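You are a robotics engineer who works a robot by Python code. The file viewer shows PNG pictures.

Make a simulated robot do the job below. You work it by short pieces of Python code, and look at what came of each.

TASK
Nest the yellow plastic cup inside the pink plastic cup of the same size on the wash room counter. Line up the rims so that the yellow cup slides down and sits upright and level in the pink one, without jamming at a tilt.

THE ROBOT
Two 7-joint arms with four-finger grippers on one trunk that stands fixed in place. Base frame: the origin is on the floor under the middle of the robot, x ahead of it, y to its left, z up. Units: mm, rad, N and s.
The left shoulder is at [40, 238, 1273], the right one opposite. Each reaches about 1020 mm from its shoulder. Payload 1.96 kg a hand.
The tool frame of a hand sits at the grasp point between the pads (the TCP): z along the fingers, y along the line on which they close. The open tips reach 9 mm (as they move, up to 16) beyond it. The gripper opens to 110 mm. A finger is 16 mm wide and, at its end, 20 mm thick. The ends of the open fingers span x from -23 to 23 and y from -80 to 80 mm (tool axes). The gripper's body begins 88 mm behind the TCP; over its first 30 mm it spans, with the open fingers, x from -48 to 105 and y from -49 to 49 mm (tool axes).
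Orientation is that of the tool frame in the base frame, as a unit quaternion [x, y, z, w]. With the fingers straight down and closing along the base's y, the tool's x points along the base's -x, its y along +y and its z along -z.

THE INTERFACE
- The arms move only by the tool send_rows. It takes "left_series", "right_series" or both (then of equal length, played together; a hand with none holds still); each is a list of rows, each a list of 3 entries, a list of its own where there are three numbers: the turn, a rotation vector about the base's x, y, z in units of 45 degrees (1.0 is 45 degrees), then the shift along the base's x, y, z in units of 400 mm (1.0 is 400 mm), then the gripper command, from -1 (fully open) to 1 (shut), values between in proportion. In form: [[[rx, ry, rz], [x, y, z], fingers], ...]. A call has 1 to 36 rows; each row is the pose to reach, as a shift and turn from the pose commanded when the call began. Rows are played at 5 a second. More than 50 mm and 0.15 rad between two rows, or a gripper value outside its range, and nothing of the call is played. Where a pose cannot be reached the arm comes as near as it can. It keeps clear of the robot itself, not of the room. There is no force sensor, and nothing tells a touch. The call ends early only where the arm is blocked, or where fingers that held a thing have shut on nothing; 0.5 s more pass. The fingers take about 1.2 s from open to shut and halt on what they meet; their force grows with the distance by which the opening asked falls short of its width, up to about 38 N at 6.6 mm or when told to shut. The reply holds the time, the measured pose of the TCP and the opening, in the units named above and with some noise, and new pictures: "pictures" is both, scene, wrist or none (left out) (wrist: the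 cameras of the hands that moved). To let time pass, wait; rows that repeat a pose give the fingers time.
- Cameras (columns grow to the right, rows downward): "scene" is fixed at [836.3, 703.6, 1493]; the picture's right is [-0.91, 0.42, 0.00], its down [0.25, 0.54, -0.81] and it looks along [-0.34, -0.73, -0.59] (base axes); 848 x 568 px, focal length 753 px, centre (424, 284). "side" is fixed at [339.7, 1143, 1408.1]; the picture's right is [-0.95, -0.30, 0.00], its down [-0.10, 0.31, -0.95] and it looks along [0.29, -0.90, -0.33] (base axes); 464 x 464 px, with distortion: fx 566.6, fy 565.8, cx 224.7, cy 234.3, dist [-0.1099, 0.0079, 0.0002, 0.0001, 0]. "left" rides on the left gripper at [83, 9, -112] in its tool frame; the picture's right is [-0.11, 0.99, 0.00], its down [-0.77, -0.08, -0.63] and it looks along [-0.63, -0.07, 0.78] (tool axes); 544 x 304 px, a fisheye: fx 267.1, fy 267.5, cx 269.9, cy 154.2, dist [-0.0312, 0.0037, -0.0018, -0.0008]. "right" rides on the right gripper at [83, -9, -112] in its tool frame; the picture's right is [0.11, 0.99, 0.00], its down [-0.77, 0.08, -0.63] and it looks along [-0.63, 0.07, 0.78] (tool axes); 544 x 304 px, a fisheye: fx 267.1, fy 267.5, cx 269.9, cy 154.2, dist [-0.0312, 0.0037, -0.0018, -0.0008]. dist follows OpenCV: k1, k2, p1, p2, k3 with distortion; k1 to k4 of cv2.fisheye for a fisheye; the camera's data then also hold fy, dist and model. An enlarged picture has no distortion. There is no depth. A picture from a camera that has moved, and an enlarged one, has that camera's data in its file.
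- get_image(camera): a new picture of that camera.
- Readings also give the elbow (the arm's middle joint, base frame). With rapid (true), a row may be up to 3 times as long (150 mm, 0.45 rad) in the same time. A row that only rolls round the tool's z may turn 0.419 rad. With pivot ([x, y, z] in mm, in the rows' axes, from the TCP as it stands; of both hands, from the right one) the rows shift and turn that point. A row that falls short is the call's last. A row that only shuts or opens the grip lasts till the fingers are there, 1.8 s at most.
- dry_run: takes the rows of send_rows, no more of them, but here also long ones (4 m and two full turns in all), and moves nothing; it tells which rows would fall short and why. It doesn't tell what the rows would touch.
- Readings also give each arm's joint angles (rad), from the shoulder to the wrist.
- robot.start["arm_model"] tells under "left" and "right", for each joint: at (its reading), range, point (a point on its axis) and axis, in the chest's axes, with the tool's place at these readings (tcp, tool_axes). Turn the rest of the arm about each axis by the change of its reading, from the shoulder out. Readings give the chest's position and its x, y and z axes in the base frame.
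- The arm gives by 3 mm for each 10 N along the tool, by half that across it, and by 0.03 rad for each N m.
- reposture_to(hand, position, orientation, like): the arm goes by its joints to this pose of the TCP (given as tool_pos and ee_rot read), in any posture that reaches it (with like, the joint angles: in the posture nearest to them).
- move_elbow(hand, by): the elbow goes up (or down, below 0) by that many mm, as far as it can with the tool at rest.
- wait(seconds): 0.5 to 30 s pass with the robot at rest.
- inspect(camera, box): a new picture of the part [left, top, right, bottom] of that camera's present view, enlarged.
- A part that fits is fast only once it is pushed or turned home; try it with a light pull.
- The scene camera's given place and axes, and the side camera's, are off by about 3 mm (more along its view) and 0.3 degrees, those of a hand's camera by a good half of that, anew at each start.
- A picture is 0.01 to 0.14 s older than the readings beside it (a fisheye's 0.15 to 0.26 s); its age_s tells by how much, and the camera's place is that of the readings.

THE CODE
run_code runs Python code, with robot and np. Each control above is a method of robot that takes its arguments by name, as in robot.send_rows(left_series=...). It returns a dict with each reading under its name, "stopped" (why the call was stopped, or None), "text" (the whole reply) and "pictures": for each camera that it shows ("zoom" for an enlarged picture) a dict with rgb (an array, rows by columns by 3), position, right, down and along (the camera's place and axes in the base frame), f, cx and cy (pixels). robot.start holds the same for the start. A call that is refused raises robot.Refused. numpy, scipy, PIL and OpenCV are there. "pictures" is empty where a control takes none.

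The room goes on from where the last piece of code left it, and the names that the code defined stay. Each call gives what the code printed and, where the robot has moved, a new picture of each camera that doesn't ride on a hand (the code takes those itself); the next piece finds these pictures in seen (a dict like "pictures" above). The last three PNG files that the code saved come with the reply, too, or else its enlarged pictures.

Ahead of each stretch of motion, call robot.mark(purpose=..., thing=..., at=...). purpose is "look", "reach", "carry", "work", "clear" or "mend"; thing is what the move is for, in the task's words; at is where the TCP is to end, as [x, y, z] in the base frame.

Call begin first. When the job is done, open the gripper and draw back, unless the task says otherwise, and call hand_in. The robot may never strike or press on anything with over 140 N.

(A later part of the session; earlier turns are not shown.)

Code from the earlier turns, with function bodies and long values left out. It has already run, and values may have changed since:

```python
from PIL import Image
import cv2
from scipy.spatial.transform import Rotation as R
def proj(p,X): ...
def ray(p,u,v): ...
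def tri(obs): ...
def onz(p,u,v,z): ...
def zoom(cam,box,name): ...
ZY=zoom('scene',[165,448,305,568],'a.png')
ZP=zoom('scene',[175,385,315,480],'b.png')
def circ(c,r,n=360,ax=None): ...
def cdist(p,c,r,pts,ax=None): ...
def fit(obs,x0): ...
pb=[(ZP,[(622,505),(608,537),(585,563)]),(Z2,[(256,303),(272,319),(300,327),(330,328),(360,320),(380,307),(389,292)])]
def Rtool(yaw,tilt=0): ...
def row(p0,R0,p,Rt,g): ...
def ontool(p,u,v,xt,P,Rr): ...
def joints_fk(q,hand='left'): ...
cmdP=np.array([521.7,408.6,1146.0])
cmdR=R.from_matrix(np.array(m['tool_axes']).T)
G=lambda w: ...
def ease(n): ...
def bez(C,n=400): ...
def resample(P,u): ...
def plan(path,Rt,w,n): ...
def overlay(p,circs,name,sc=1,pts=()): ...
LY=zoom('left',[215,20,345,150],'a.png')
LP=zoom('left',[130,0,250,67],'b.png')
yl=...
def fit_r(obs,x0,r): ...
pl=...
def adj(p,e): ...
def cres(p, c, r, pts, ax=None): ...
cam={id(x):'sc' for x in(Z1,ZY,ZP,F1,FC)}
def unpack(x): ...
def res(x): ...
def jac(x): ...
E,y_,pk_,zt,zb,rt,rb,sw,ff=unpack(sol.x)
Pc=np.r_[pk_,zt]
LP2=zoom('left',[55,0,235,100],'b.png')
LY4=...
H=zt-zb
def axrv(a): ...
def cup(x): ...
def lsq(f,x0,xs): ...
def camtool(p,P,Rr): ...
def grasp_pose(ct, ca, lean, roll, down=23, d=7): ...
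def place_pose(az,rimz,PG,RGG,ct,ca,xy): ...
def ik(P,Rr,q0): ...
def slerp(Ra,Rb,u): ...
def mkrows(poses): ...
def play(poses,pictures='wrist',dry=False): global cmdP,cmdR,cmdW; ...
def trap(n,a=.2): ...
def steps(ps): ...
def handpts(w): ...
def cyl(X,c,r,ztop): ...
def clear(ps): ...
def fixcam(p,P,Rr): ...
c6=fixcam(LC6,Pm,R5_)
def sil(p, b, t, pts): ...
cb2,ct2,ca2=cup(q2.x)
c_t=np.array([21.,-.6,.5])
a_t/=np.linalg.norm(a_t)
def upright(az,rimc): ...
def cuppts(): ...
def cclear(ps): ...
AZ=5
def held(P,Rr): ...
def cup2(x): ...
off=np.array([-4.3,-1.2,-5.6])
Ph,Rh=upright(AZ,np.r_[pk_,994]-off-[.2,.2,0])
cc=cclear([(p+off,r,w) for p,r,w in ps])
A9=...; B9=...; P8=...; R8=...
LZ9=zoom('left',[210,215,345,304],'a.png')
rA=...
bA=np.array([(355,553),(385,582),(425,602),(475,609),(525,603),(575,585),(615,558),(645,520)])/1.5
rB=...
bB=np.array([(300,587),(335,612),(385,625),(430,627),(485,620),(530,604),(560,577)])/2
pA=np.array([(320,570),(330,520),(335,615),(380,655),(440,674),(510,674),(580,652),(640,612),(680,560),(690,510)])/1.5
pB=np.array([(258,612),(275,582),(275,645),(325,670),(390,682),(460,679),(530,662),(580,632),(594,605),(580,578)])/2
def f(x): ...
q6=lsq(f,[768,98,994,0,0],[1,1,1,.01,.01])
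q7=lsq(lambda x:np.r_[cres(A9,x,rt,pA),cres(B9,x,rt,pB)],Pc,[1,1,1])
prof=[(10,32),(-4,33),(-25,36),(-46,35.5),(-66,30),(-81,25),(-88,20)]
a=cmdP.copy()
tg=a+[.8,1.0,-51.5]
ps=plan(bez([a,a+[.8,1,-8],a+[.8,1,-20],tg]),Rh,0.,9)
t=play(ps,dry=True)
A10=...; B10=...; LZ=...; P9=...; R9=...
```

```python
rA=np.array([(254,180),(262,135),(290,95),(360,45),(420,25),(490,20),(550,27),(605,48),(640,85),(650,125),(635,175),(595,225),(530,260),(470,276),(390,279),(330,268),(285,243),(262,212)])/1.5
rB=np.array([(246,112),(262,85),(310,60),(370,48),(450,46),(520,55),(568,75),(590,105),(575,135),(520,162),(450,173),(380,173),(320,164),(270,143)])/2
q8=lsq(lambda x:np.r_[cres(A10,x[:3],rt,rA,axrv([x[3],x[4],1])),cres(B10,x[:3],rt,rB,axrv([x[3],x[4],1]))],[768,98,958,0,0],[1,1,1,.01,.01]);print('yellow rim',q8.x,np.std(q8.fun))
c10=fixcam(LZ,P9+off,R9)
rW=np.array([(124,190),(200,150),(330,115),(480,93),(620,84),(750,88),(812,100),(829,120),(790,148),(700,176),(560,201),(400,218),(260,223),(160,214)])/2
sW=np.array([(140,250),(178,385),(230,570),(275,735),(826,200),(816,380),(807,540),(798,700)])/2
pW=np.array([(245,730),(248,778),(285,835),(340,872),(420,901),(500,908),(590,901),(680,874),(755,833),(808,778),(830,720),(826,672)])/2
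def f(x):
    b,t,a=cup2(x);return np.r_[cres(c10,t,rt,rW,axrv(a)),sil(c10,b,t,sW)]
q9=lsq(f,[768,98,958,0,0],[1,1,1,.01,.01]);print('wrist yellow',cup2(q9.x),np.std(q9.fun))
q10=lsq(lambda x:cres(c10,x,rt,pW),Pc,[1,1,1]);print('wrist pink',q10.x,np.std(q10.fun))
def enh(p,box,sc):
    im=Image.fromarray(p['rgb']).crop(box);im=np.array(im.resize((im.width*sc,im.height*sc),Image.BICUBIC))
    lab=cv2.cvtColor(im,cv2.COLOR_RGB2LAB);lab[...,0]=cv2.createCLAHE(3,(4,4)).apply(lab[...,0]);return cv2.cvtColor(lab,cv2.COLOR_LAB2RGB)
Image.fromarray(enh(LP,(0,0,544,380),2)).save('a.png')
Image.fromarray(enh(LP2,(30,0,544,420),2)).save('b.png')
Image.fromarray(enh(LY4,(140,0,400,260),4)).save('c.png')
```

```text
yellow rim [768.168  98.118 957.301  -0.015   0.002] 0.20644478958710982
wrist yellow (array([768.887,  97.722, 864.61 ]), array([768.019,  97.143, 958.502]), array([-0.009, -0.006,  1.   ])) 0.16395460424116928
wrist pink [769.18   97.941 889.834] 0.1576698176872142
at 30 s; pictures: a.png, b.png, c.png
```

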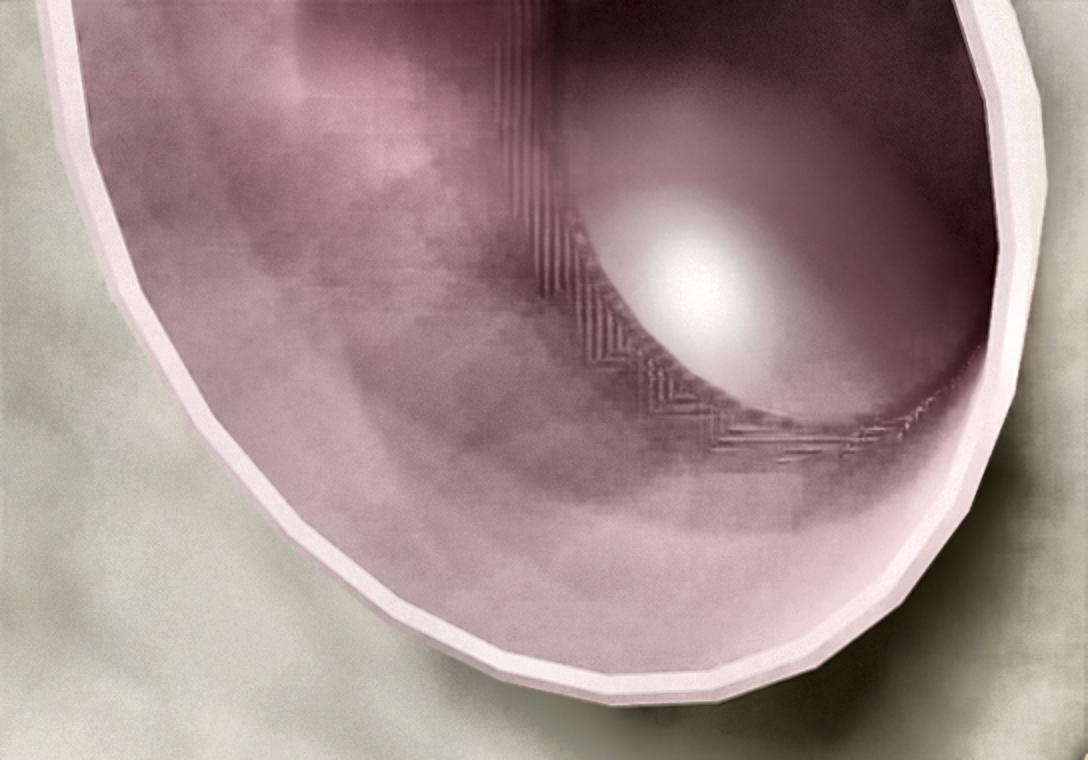

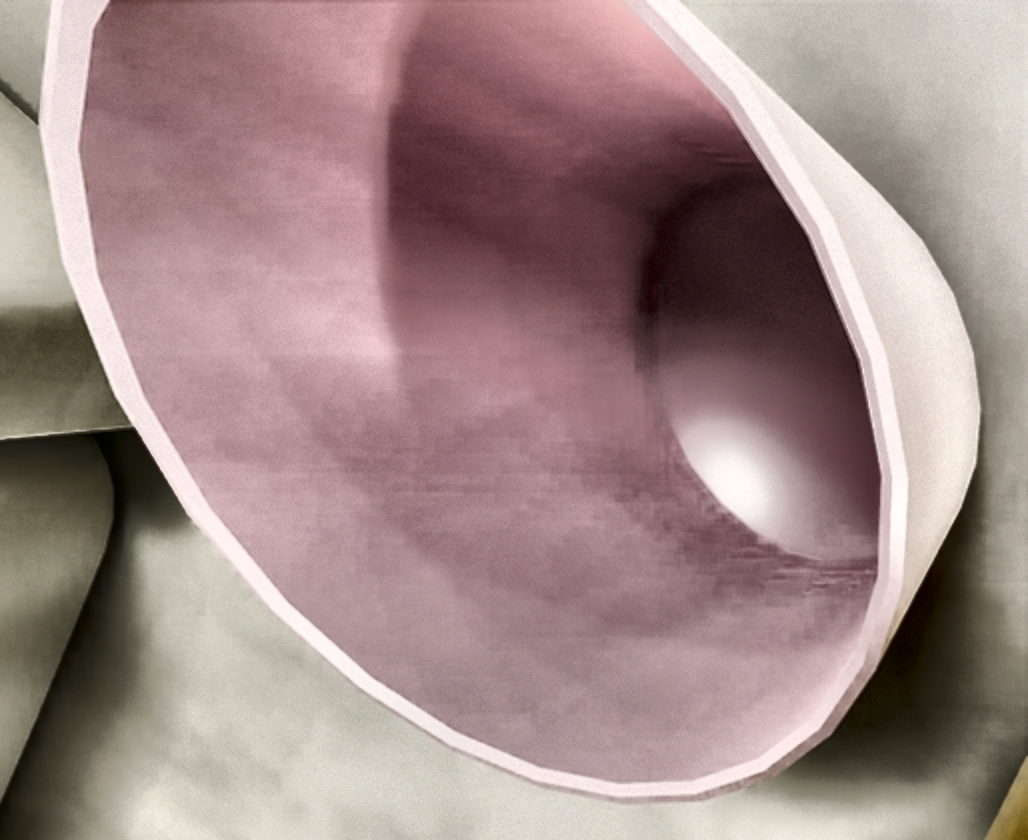

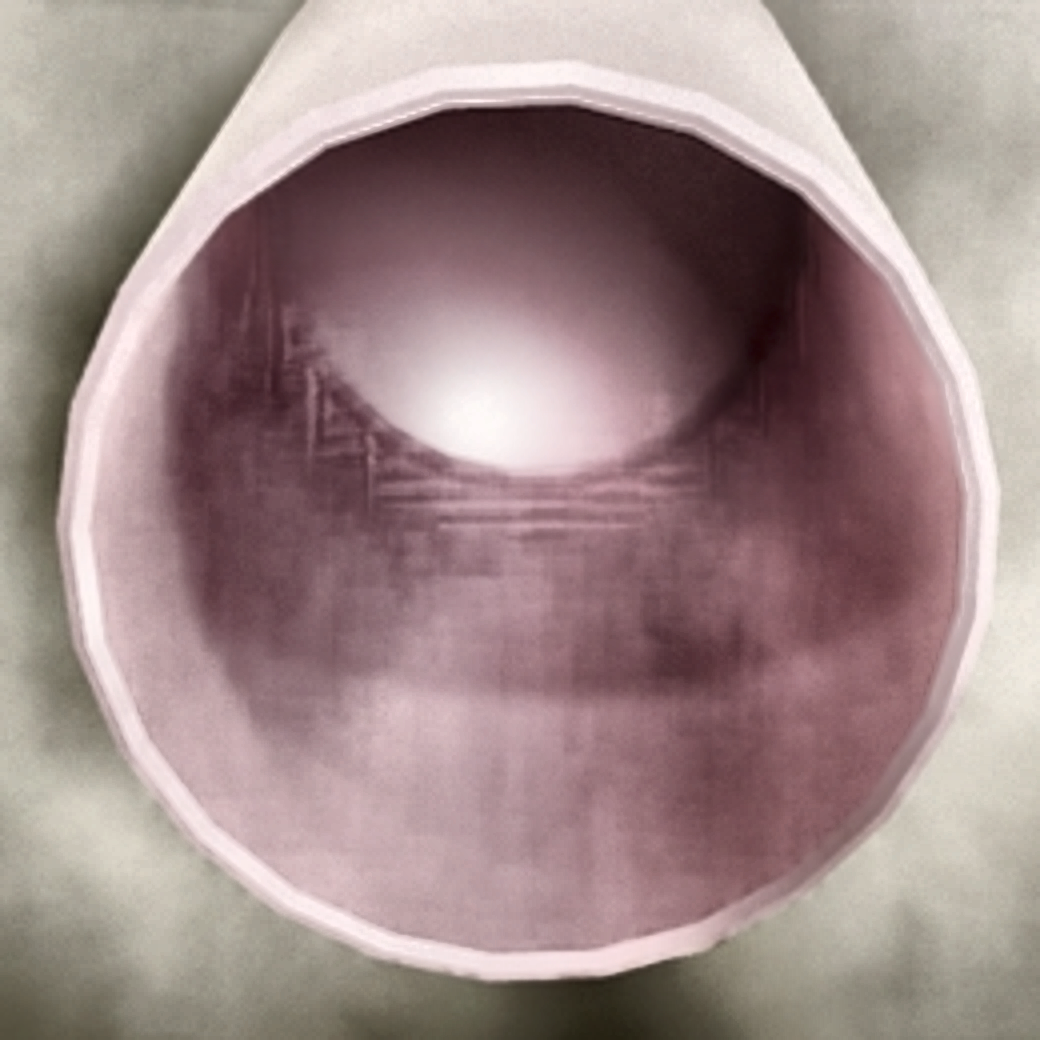

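```python
def phase(p,pts,c):
    X=np.array([onz(p,*uv,c[2]) for uv in pts]);a=np.degrees(np.arctan2(X[:,1]-c[1],X[:,0]-c[0]))
    z=np.exp(1j*np.radians(a*24)).mean();return a.round(1),round(np.degrees(np.angle(z))/24%15,1),round(abs(z),2)
print('yellow start',phase(LY,yl[0][1],[801.74,191.18,884.94]))
print('pink start',phase(LP,pl[0][1],[769.38,98.33,885.71]))
v4=np.array([(435,65),(575,60),(712,98),(833,172),(920,265),(978,372),(1000,495),(992,612),(955,725),(890,818),(805,892),(700,950),(585,980),(465,980),(345,955),(245,903),(165,830),(105,740),(70,635),(57,525),(72,400),(122,285),(200,195),(310,118)])/4+[140,0]
c4=lsq(lambda x:cres(LY4,x,rt,v4),Pc,[1,1,1]).x;print(c4,phase(LY4,v4,c4))
A11=adj(zoom('scene',[180,335,285,405],'a.png'),E['sc']);Image.fromarray(A11['rgb']).resize((1272,852),Image.LANCZOS).save('a.png')
W11=zoom('left',[205,185,345,275],'b.png');Image.fromarray(W11['rgb']).resize((1088,1088),Image.LANCZOS).save('b.png')
R11=zoom('right',[285,160,355,250],'c.png');Image.fromarray(R11['rgb']).resize((1088,1088),Image.LANCZOS).save('c.png')
```

```text
yellow start (array([ -64.6,  -81.6,  -99.2, -113.3, -126.5, -140.2, -153.9, -168.7,
        176.1,  159.9,  144.3,  128.8,  111.2,   94.1,   74.8,   54.9,
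         34.6,   14.9,   -4.5,  -24.8,  -45.5]), np.float64(9.2), np.float64(0.4))
pink start (array([-73. , -59.1, -45.6, -31.2, -16.5,  -1.8,  13. ,  27.8,  43. ,
        58.1,  73. ,  87.9, 102.4, 116.1, 127.6, 139.4]), np.float64(13.4), np.float64(0.64))
[769.293  98.644 890.83 ] (array([-136.2, -151.4, -167. ,  177.2,  162.6,  148.3,  133.3,  118.7,
        103.6,   88.9,   74. ,   57.8,   41.7,   25.4,    9. ,   -5.8,
        -19.9,  -33.9,  -48.1,  -62. ,  -77.4,  -92.3, -106. , -121.3]), np.float64(12.6), np.float64(0.83))
at 30 s; pictures: a.png, b.png, c.png
```

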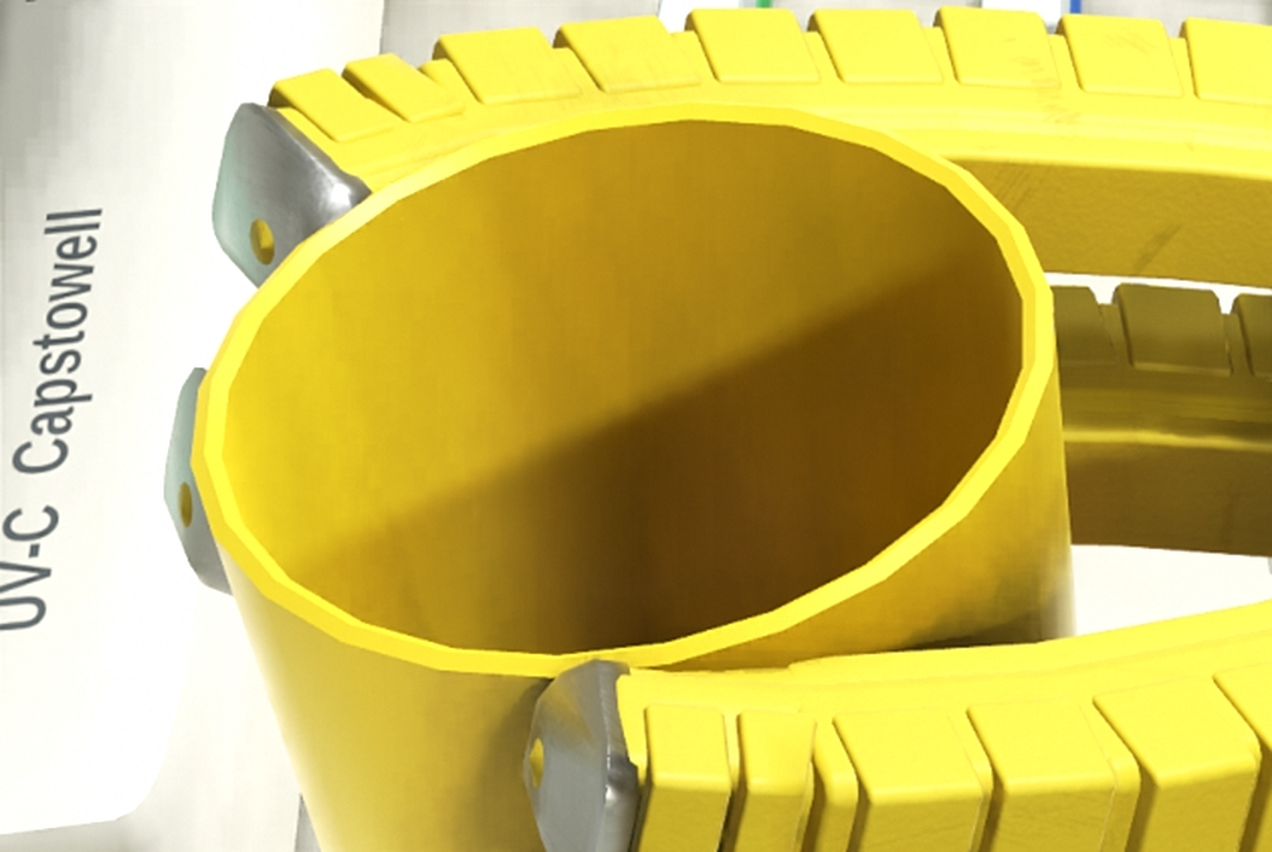

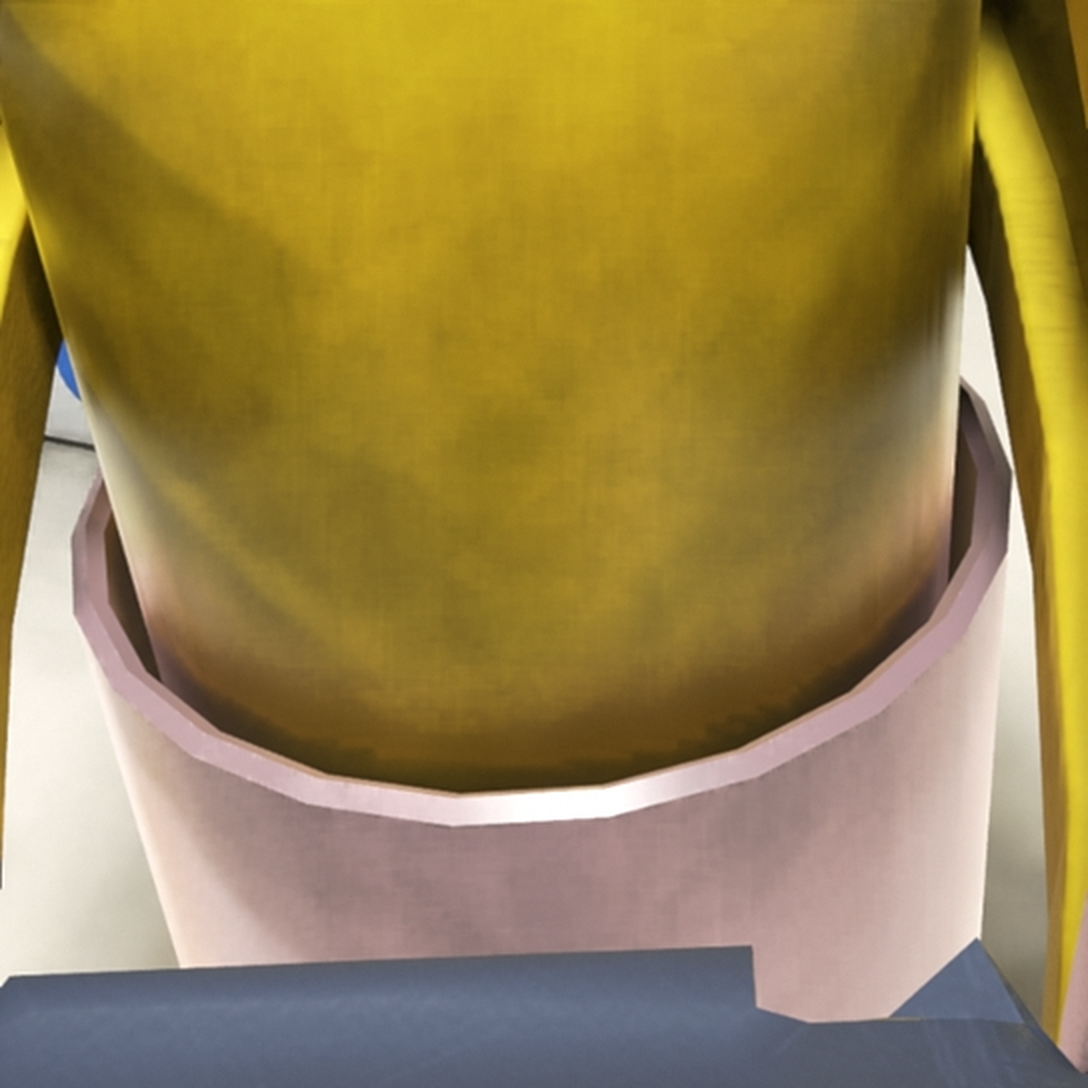

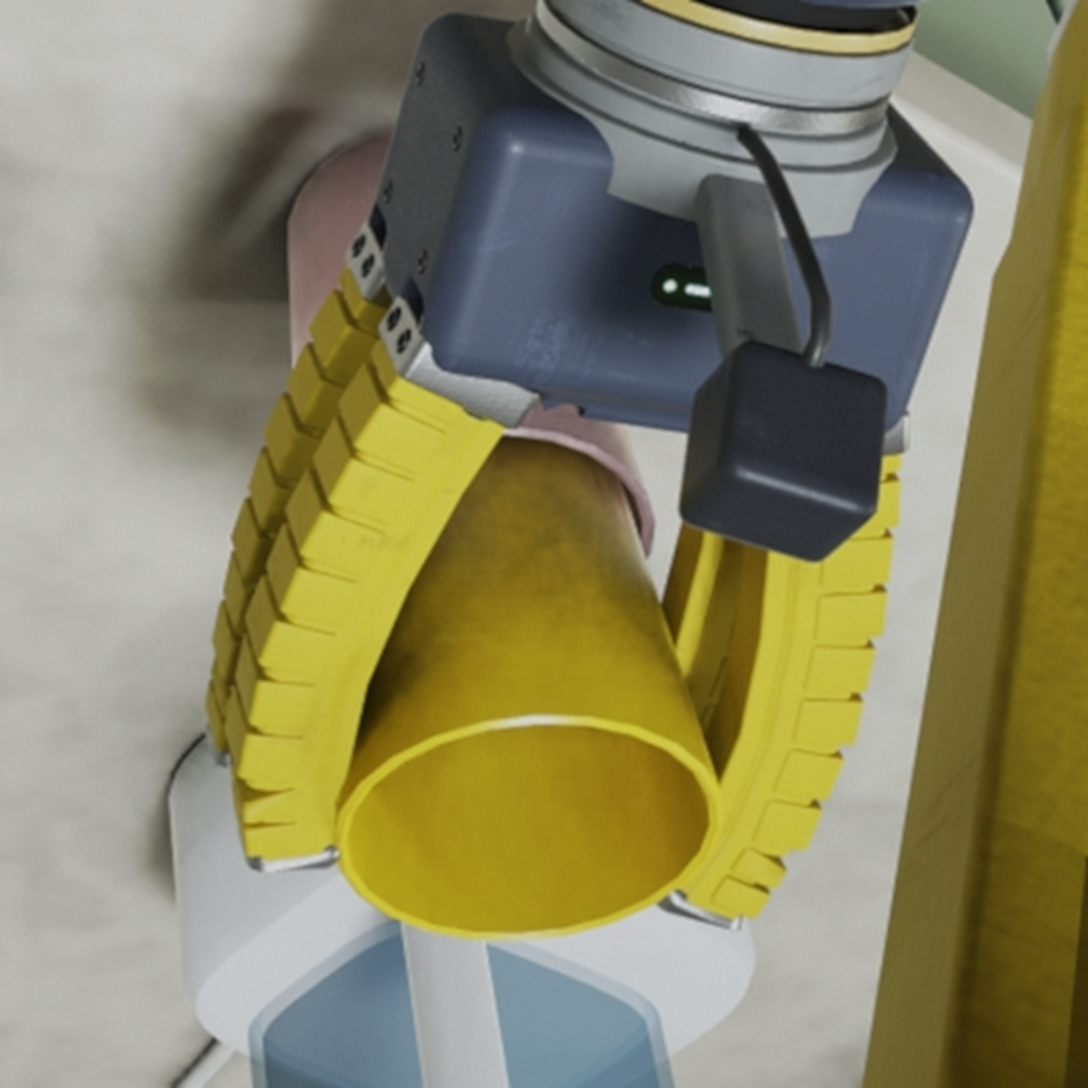

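```python
from scipy.ndimage import map_coordinates,gaussian_filter1d
def facet(p,c,r0,r1,ax=None,sel=None):
    rs=np.arange(r0,r1,.03);n=720
    Q=np.array([proj(p,circ(c,r,n,ax)) for r in rs])
    I=np.stack([map_coordinates(p['rgb'][...,k].astype(float),[Q[...,1]-.5,Q[...,0]-.5],order=1,mode='nearest') for k in range(3)],-1)
    g=np.linalg.norm(gaussian_filter1d(I,5,axis=0,order=1),axis=-1);r=rs[g.argmax(0)]
    from scipy.ndimage import median_filter
    d=r-median_filter(r,31,mode='wrap');ok=(np.abs(d)<.35)&(g.max(0)>1.2);th=np.arange(n)*2*np.pi/n
    z=(d*np.exp(1j*24*th))[ok].mean();return round(np.degrees(np.angle(z))/24%15,1),round(abs(z),3),ok.sum(),np.median(r[ok]).round(2)
print('yellow start',facet(ZY,[804.5,183,889],33,35.5),facet(LY,[801.74,191.18,884.94],33,35.5))
print('pink start',facet(ZP,[774.02,87.93,887.7],33,35.5),facet(LY4,c4,32.5,35))
print('yellow now',facet(A11,q8.x[:3],32.3,35,axrv([q8.x[3],q8.x[4],1])))
print(phase(A11,np.array([(215,535),(265,595),(345,642),(445,671),(780,631),(882,582),(965,517),(1022,444),(1052,368),(1052,293),(1020,225)])/1.5,q8.x[:3]))
print('pink now',phase(fixcam(W11,P9+off,R9),np.array([(73,612),(112,688),(190,755),(308,804),(455,826),(610,818),(757,778),(877,715),(960,638),(1005,555)])/2,q10.x))
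```

```text
yellow start (np.float64(10.6), np.float64(0.057), np.int64(712), np.float64(33.87)) (np.float64(10.0), np.float64(0.053), np.int64(662), np.float64(33.72))
pink start (np.float64(14.2), np.float64(0.056), np.int64(714), np.float64(34.02)) (np.float64(13.6), np.float64(0.055), np.int64(659), np.float64(33.22))
yellow now (np.float64(7.3), np.float64(0.044), np.int64(711), np.float64(33.32))
(array([   6.3,   21. ,   36.3,   51.7,   96.2,  111.3,  126.7,  142. ,
        157.3,  172.7, -171.8]), np.float64(6.8), np.float64(0.96))
pink now (array([ 116.7,  132.1,  147.4,  162.9,  178.4, -166.5, -151.5, -136.7,
       -121.9, -106.9]), np.float64(12.9), np.float64(0.97))
at 30 s; pictures: none, as the robot has not moved
```

```python
b_,t_,a_=cup2(q9.x)
c_old,a_old=c_t.copy(),a_t.copy()
c_t=R9.inv().apply(t_-(P9+off));a_new=R9.inv().apply(a_)
print(c_old,c_t,a_old,a_new)
a_t=(a_old+a_new)/np.linalg.norm(a_old+a_new)
pkc=q10.x[:2]-off[:2]+[0.2,0.5]      # pink axis in the commanded frame
print('pink axis (cmd frame)',pkc,'cup rim now (reading)',P9+R9.apply(c_t))
z_block=(P9+R9.apply(c_t))[2]
AZ2=AZ-8.9
zs=np.array([z_block-8,z_block-3,z_block+2,z_block+6,z_block+9,z_block+10,z_block+10,z_block+10]);az=AZ+(AZ2-AZ)*np.array([0,0,0,0,.12,.45,.82,1])
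ps=[(*upright(a,np.r_[pkc,z]),0.) for a,z in zip(az,zs)]
ps[0]=(np.r_[(2*cmdP[:2]+ps[0][0][:2])/3,ps[0][0][2]],ps[0][1],0.)
ps[1]=(np.r_[(cmdP[:2]+2*ps[1][0][:2])/3,ps[1][0][2]],ps[1][1],0.)
print([p.round(1) for p,_,_ in ps],steps(ps))
def look3(zr):
    ideal=[(np.r_[pk_,zr],rt),(Pc,rt),(np.r_[pk_,zb],rb)]
    W=zoom('left',[170,80,380,290],'a.png');overlay(W,[],'a.png',2)
    A=adj(zoom('scene',[150,335,387,494],'b.png'),E['sc']);overlay(A,ideal,'b.png',1.5)
    B=adj(zoom('side',[140,248,230,338],'c.png'),E['sd']);overlay(B,ideal,'c.png',2)
    return W,A,B
t=play(ps,dry=True);print(t)
if 'every row' in t:
    robot.mark(purpose='mend',thing='yellow plastic cup',at=ps[-1][0].tolist())
    o10=play(ps)
    W12,A12,B12=look3(957.3)
```

```text
[21.  -0.6  0.5] [25.427  0.312 -0.609] [ 0.947 -0.007  0.321] [0.947 0.001 0.321]
pink axis (cmd frame) [773.68   99.641] cup rim now (reading) [772.319  98.343 964.102]
[array([780.2, 100.6, 932.2]), array([781.3, 100.7, 937.2]), array([782.3, 100.8, 942.2]), array([782.3, 100.8, 946.2]), array([782.4, 100.6, 949.2]), array([782.4, 100.2, 950.2]), array([782.4,  99.7, 950.2]), array([782.4,  99.4, 950.2])] (np.float64(5.114638872330329), 0.057473692268173275)
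every row is in reach
stopped None
time_s: 31.9
left_tool_pos: [782.0, 99.7, 950.3]
left_ee_rot: [0.582, -0.019, 0.812, 0.028]
left_grip_width: 69.8
left_joint angles: [1.063, 0.351, -1.827, 1.286, -0.499, -1.559, -0.424]
left_elbow: [405.9, 360.0, 1055.8]
left joints allow a turn about the tool's z of: [3.142, -3.84]
cmd [782.419  99.434 950.215] rot err deg [-0.26 -0.01 -0.03]
at 32 s; pictures: scene, side, a.png, b.png, c.png
```

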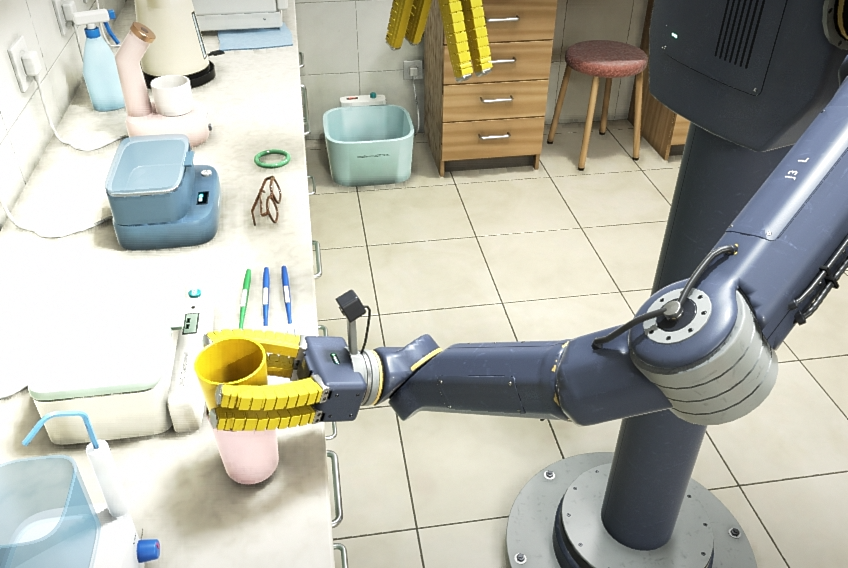

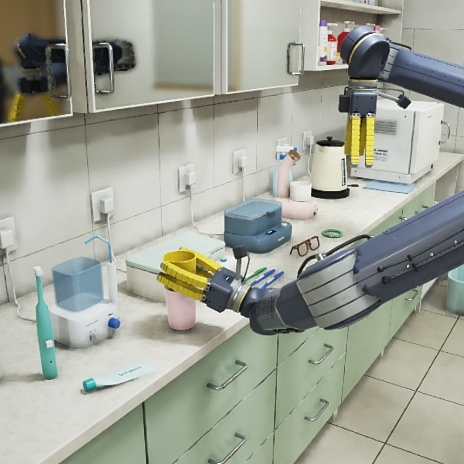

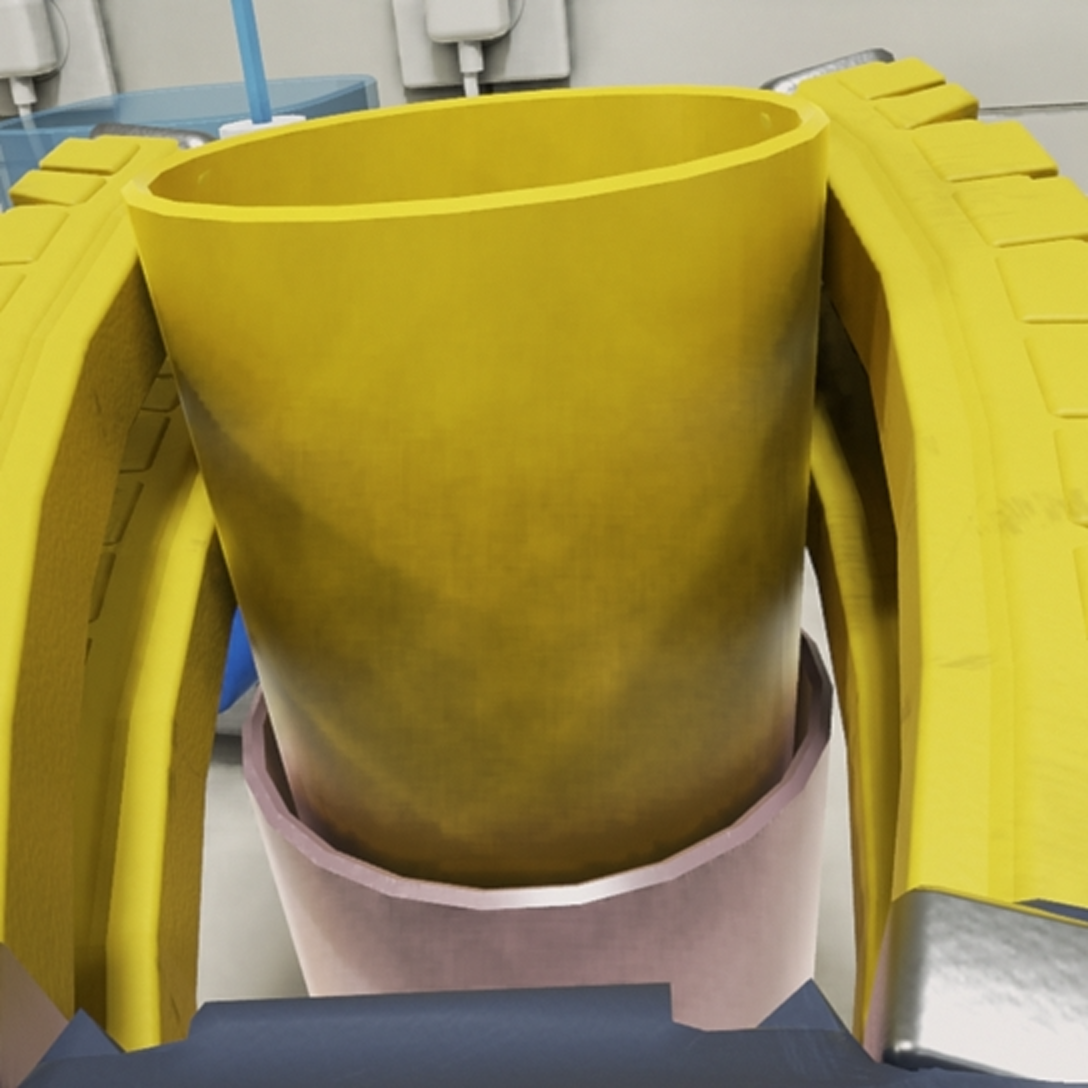

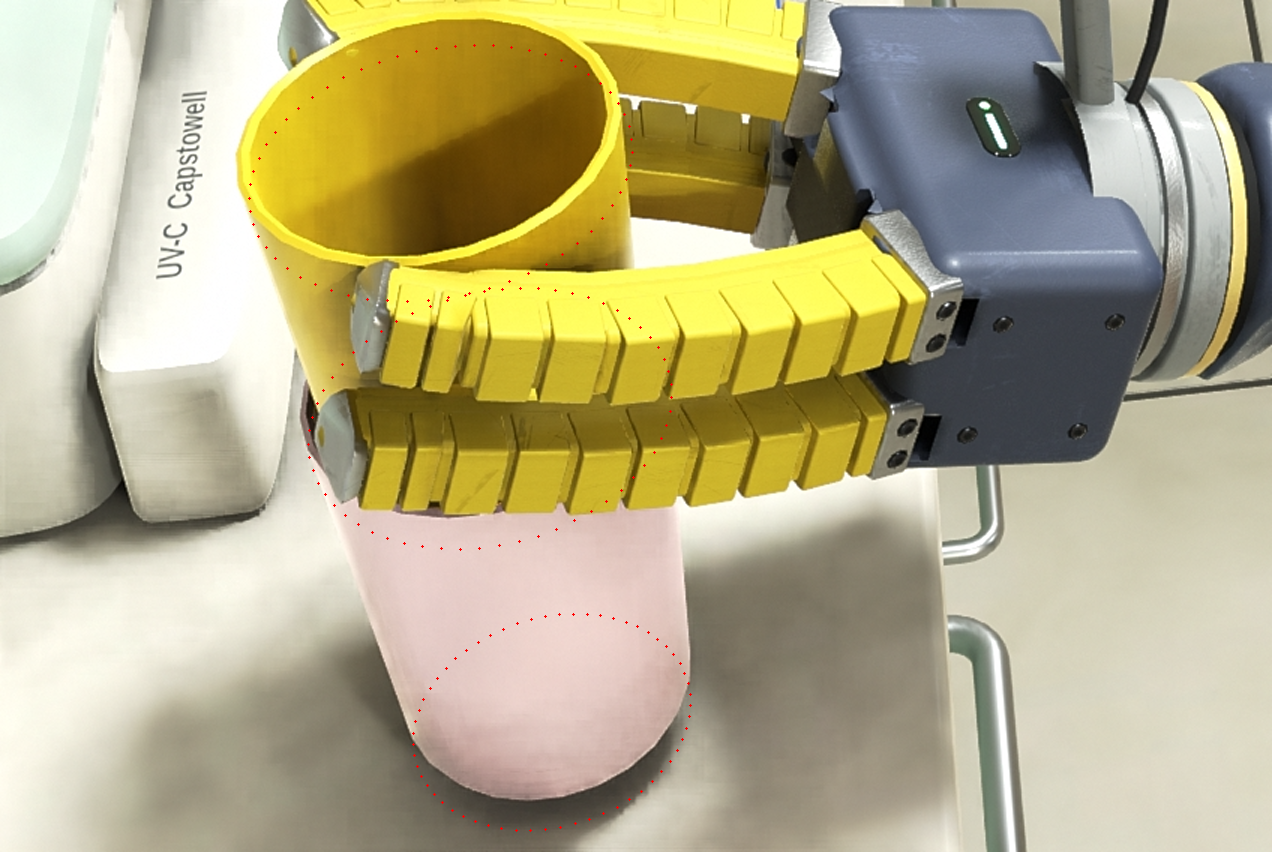

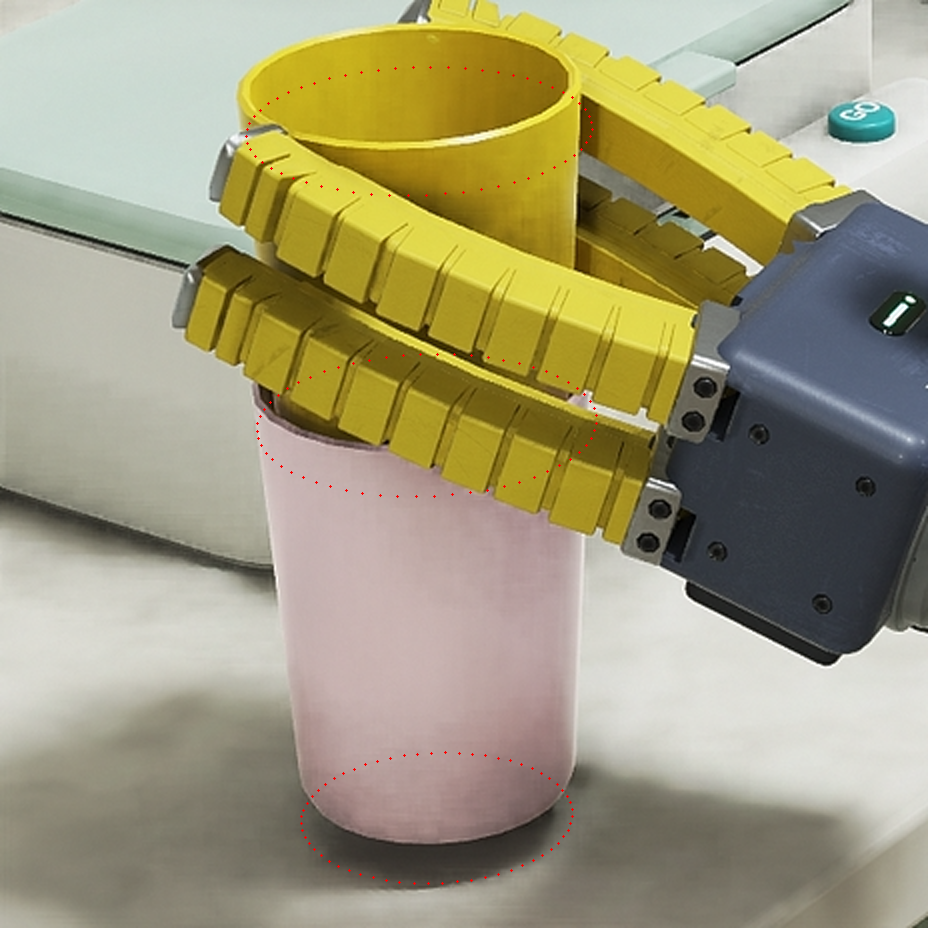

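```python
P10=np.array(o10['left_tool_pos']);R10=R.from_quat(o10['left_ee_rot'])
def edge_pts(p,c,r,ax,half=2.0,n=360,sel=None):
    rs=np.arange(r-half,r+half,.03)
    Q=np.array([proj(p,circ(c,rr,n,ax)) for rr in rs])
    I=np.stack([map_coordinates(p['rgb'][...,k].astype(float),[Q[...,1]-.5,Q[...,0]-.5],order=1,mode='nearest') for k in range(3)],-1)
    g=np.linalg.norm(gaussian_filter1d(I,5,axis=0,order=1),axis=-1);i=g.argmax(0)
    return rs[i],g.max(0),Q[i,np.arange(n)]
# how the cup lay: facet or corner down?
ax=axrv(ca2);r_,g_,Q_=edge_pts(c6,cb2-ca2*.5,rb+.3,ax,2.5,720)
D=circ([0,0,0],1,720,ax);up=np.array([0,0,1.])-ca2*ca2[2];up/=np.linalg.norm(up);ang=np.degrees(np.arctan2(D@np.cross(ca2,up),D@up))
import matplotlib;matplotlib.use('Agg')
```

```text
Traceback (most recent call last):
  File "code35", line 12, in <module>
    import matplotlib;matplotlib.use('Agg')
    ^^^^^^^^^^^^^^^^^
ModuleNotFoundError: No module named 'matplotlib'
at 32 s; pictures: none, as the robot has not moved
```

```python
k=np.abs(ang)<65;o_=np.argsort(ang[k]);aa=ang[k][o_];rr=r_[k][o_]
d=rr-np.polyval(np.polyfit(aa,rr,5),aa);z=(d*np.exp(1j*np.radians(24*aa))).mean();print('lying: corner at',np.degrees(np.angle(z))/24%15,abs(z),np.std(d))
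rA=np.array([(237,175),(244,128),(275,85),(340,40),(400,18),(470,12),(530,20),(580,42),(612,75),(622,115),(607,165),(565,215),(500,250),(440,264),(360,265),(305,252),(262,222)])/1.5
rB=np.array([(237,92),(255,62),(300,39),(360,26),(440,24),(510,33),(560,54),(581,82),(565,113),(510,139),(440,150),(370,151),(310,142),(262,122)])/2
bA=np.array([(425,757),(455,782),(495,798),(535,800),(580,791),(625,770),(660,742),(682,705)])/1.5
bB=np.array([(312,803),(345,828),(390,841),(440,844),(490,838),(535,820),(565,795)])/2
yt=lsq(lambda x:np.r_[cres(A12,x[:3],rt,rA,axrv([x[3],x[4],1])),cres(B12,x[:3],rt,rB,axrv([x[3],x[4],1]))],[768,98,967,0,0],[1,1,1,.01,.01])
pb_=lsq(lambda x:np.r_[cres(A12,x,rb,bA),cres(B12,x,rb,bB)],[768,98,806],[1,1,1])
print('yellow rim',yt.x,np.std(yt.fun),'pink base',pb_.x,np.std(pb_.fun))
b0=lsq(lambda x:np.concatenate([cres(adj(p,E[cam[id(p)]]),x,rb,pts) for p,pts in pb]),[768,98,796],[1,1,1]);print('pink base at start',b0.x)
print('wrist image change',np.abs(W12['rgb'][300:480,120:420].astype(float)-LZ['rgb'][300:480,120:420]).mean())
```

```text
lying: corner at 6.60727046573887 0.02021248097184986 0.04761900618513218
yellow rim [768.901 100.265 967.625  -0.012   0.004] 0.18791167116264473 pink base [767.176  98.774 805.945] 0.21170951876846683
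pink base at start [768.232  97.388 795.304]
wrist image change 18.95448765432099
at 32 s; pictures: none, as the robot has not moved
```

```python
rimc=cmdP+cmdR.apply(c_t)
Rd=R.from_rotvec([.004,-.009,0])*cmdR
Pd=rimc+[-0.9,-1.2,-10.6]-Rd.apply(c_t)
ps=plan(np.array([cmdP,Pd]),Rd,0.,4)
t=play(ps,dry=True);print(t)
if 'every row' in t:
    robot.mark(purpose='carry',thing='yellow plastic cup in the pink plastic cup',at=Pd.tolist())
    o11=play(ps,pictures='none')
    W13,A13,B13=look3(957.3)
```

```text
every row is in reach
stopped None
time_s: 33.0
left_tool_pos: [781.9, 96.9, 939.7]
left_ee_rot: [0.581, -0.023, 0.813, 0.026]
left_grip_width: 69.8
left_joint angles: [1.049, 0.339, -1.831, 1.255, -0.515, -1.559, -0.412]
left_elbow: [405.3, 357.5, 1050.9]
left joints allow a turn about the tool's z of: [3.142, -3.84]
cmd [781.734  98.329 939.694] rot err deg [ 0.01  0.33 -0.11]
at 33 s; pictures: scene, side, a.png, b.png, c.png
```

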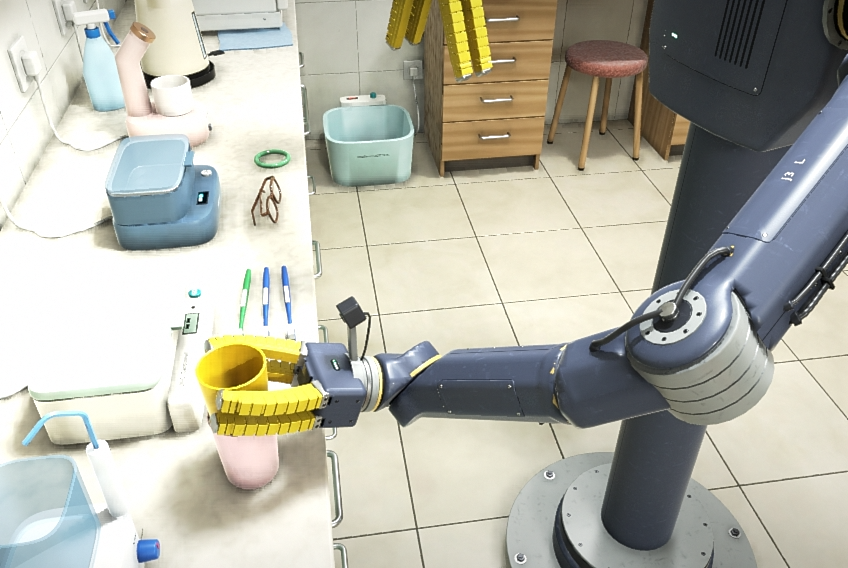

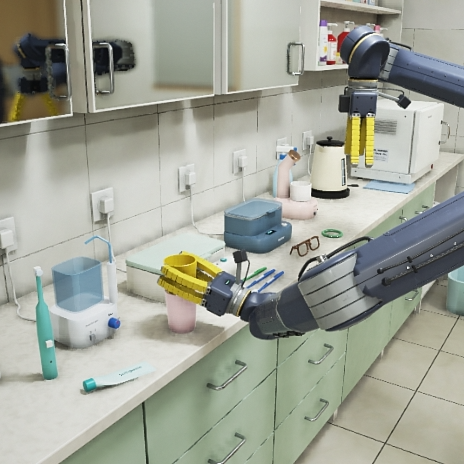

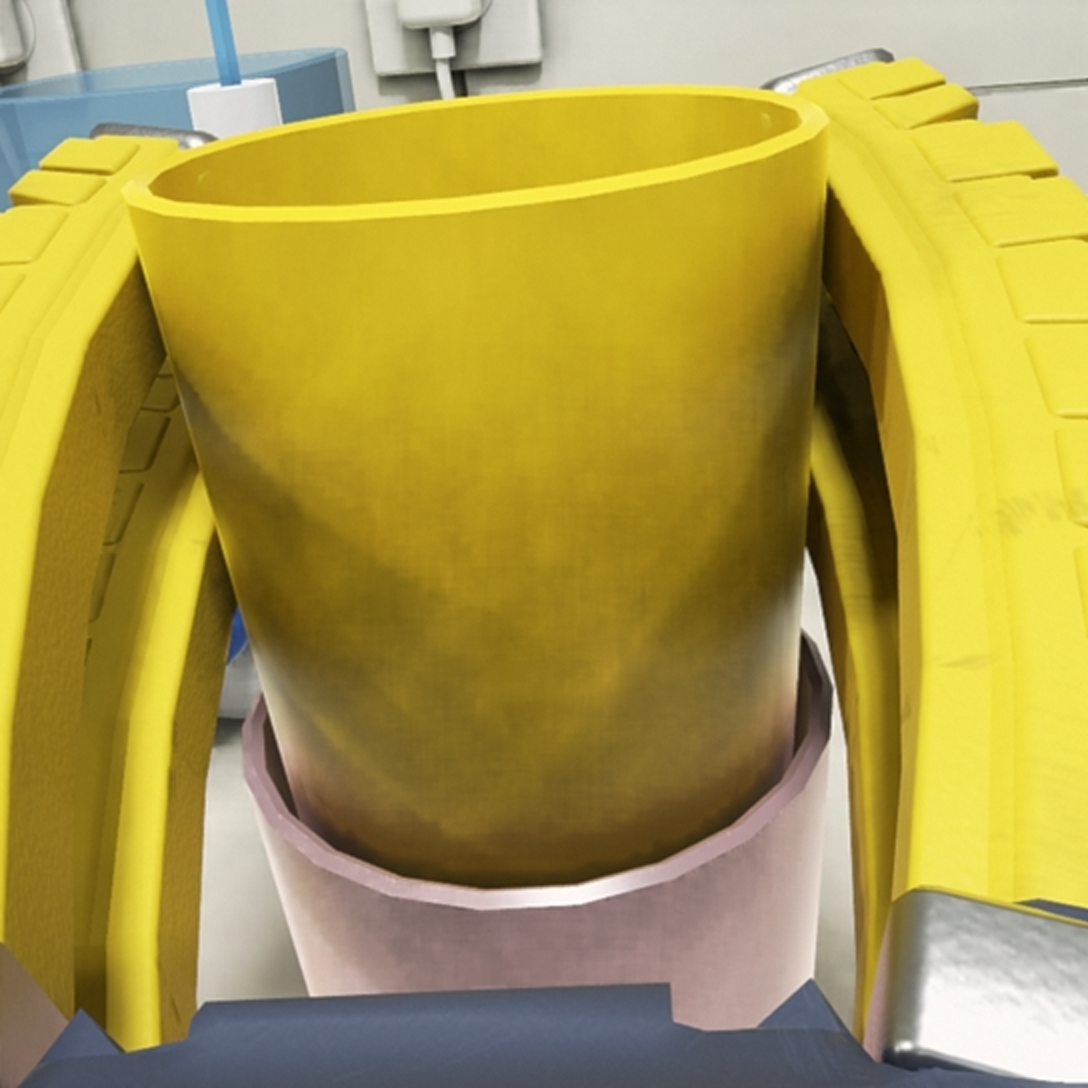

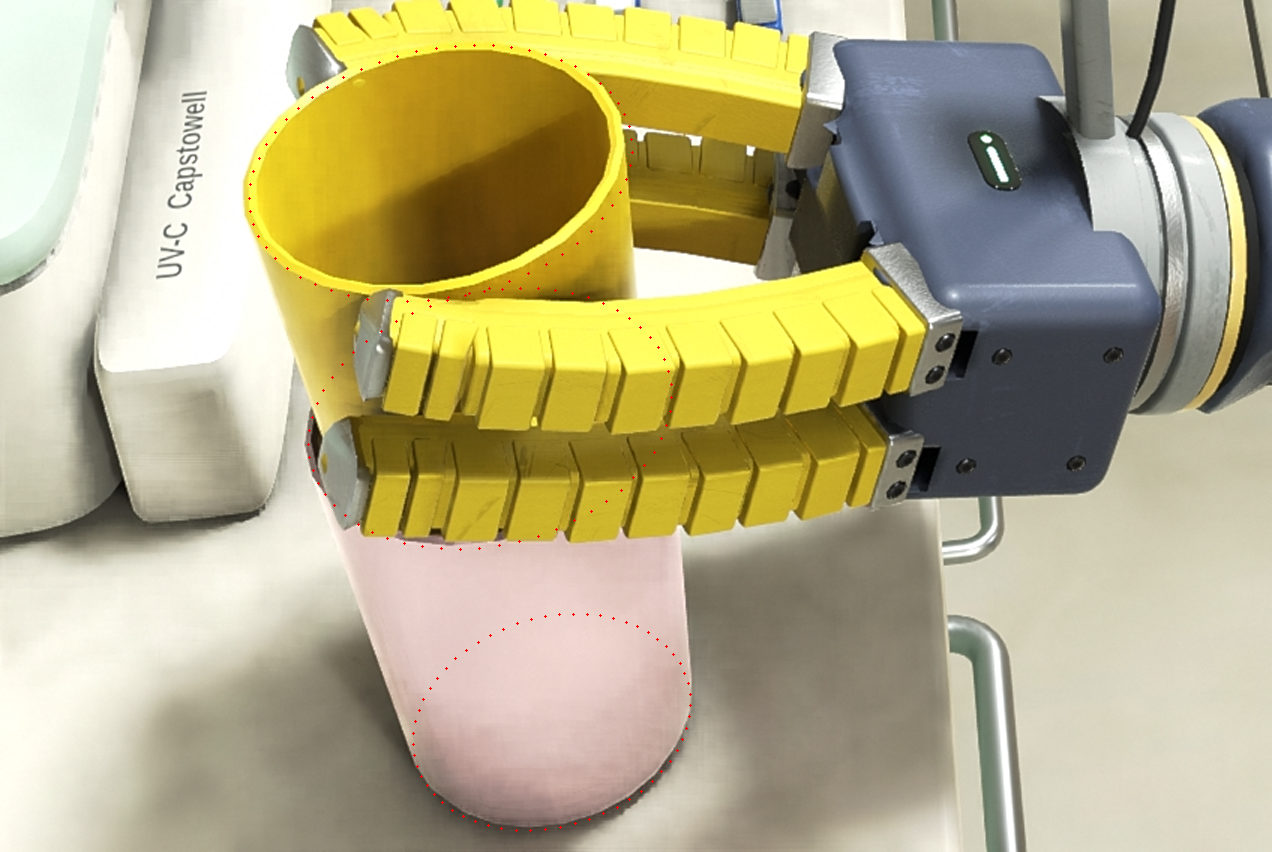

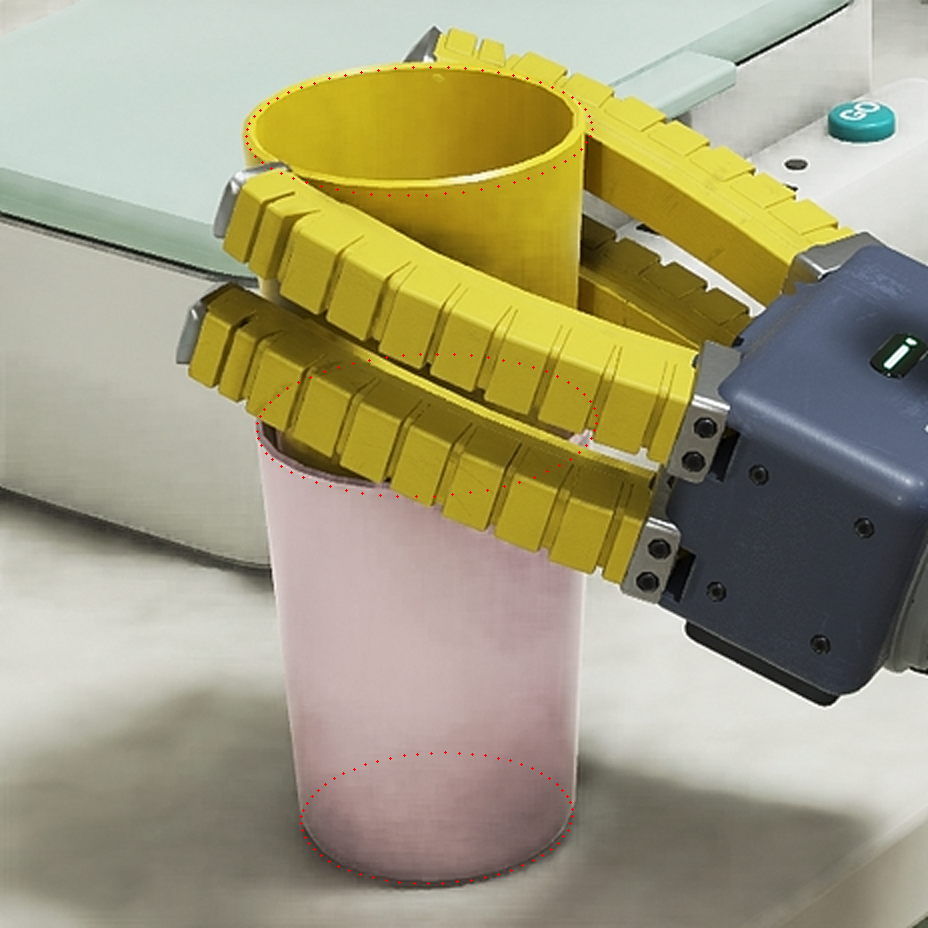

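```python
n_=np.array([np.cos(np.radians(AZ2)),np.sin(np.radians(AZ2)),0])
a=cmdP.copy();end=a-n_*135+[0,0,35]
ps=[(a,cmdR,110.)]+[(p,cmdR,110.) for p in resample(bez([a,a-n_*80,end]),ease(9))]
t=play(ps,dry=True);print(t)
if 'every row' in t:
    robot.mark(purpose='clear',thing='yellow plastic cup',at=end.tolist())
    o12=play(ps)
    W14,A14,B14=look3(957.3)
    L14=robot.get_image(camera='left')['pictures']['left'];overlay(L14,[],'a.png',2)
```

```text
every row is in reach
stopped None
time_s: 36.1
left_tool_pos: [646.7, 107.0, 973.3]
left_ee_rot: [0.577, -0.021, 0.816, 0.026]
left_grip_width: 110.3
left_joint angles: [0.967, 0.52, -1.798, 1.77, -0.473, -1.826, -0.593]
left_elbow: [362.1, 432.2, 1038.3]
left joints allow a turn about the tool's z of: [3.316, -4.189]
cmd [647.046 107.511 974.694] rot err deg [-0.2  -0.24  0.02]
at 36 s; pictures: scene, side, b.png, c.png, a.png
```

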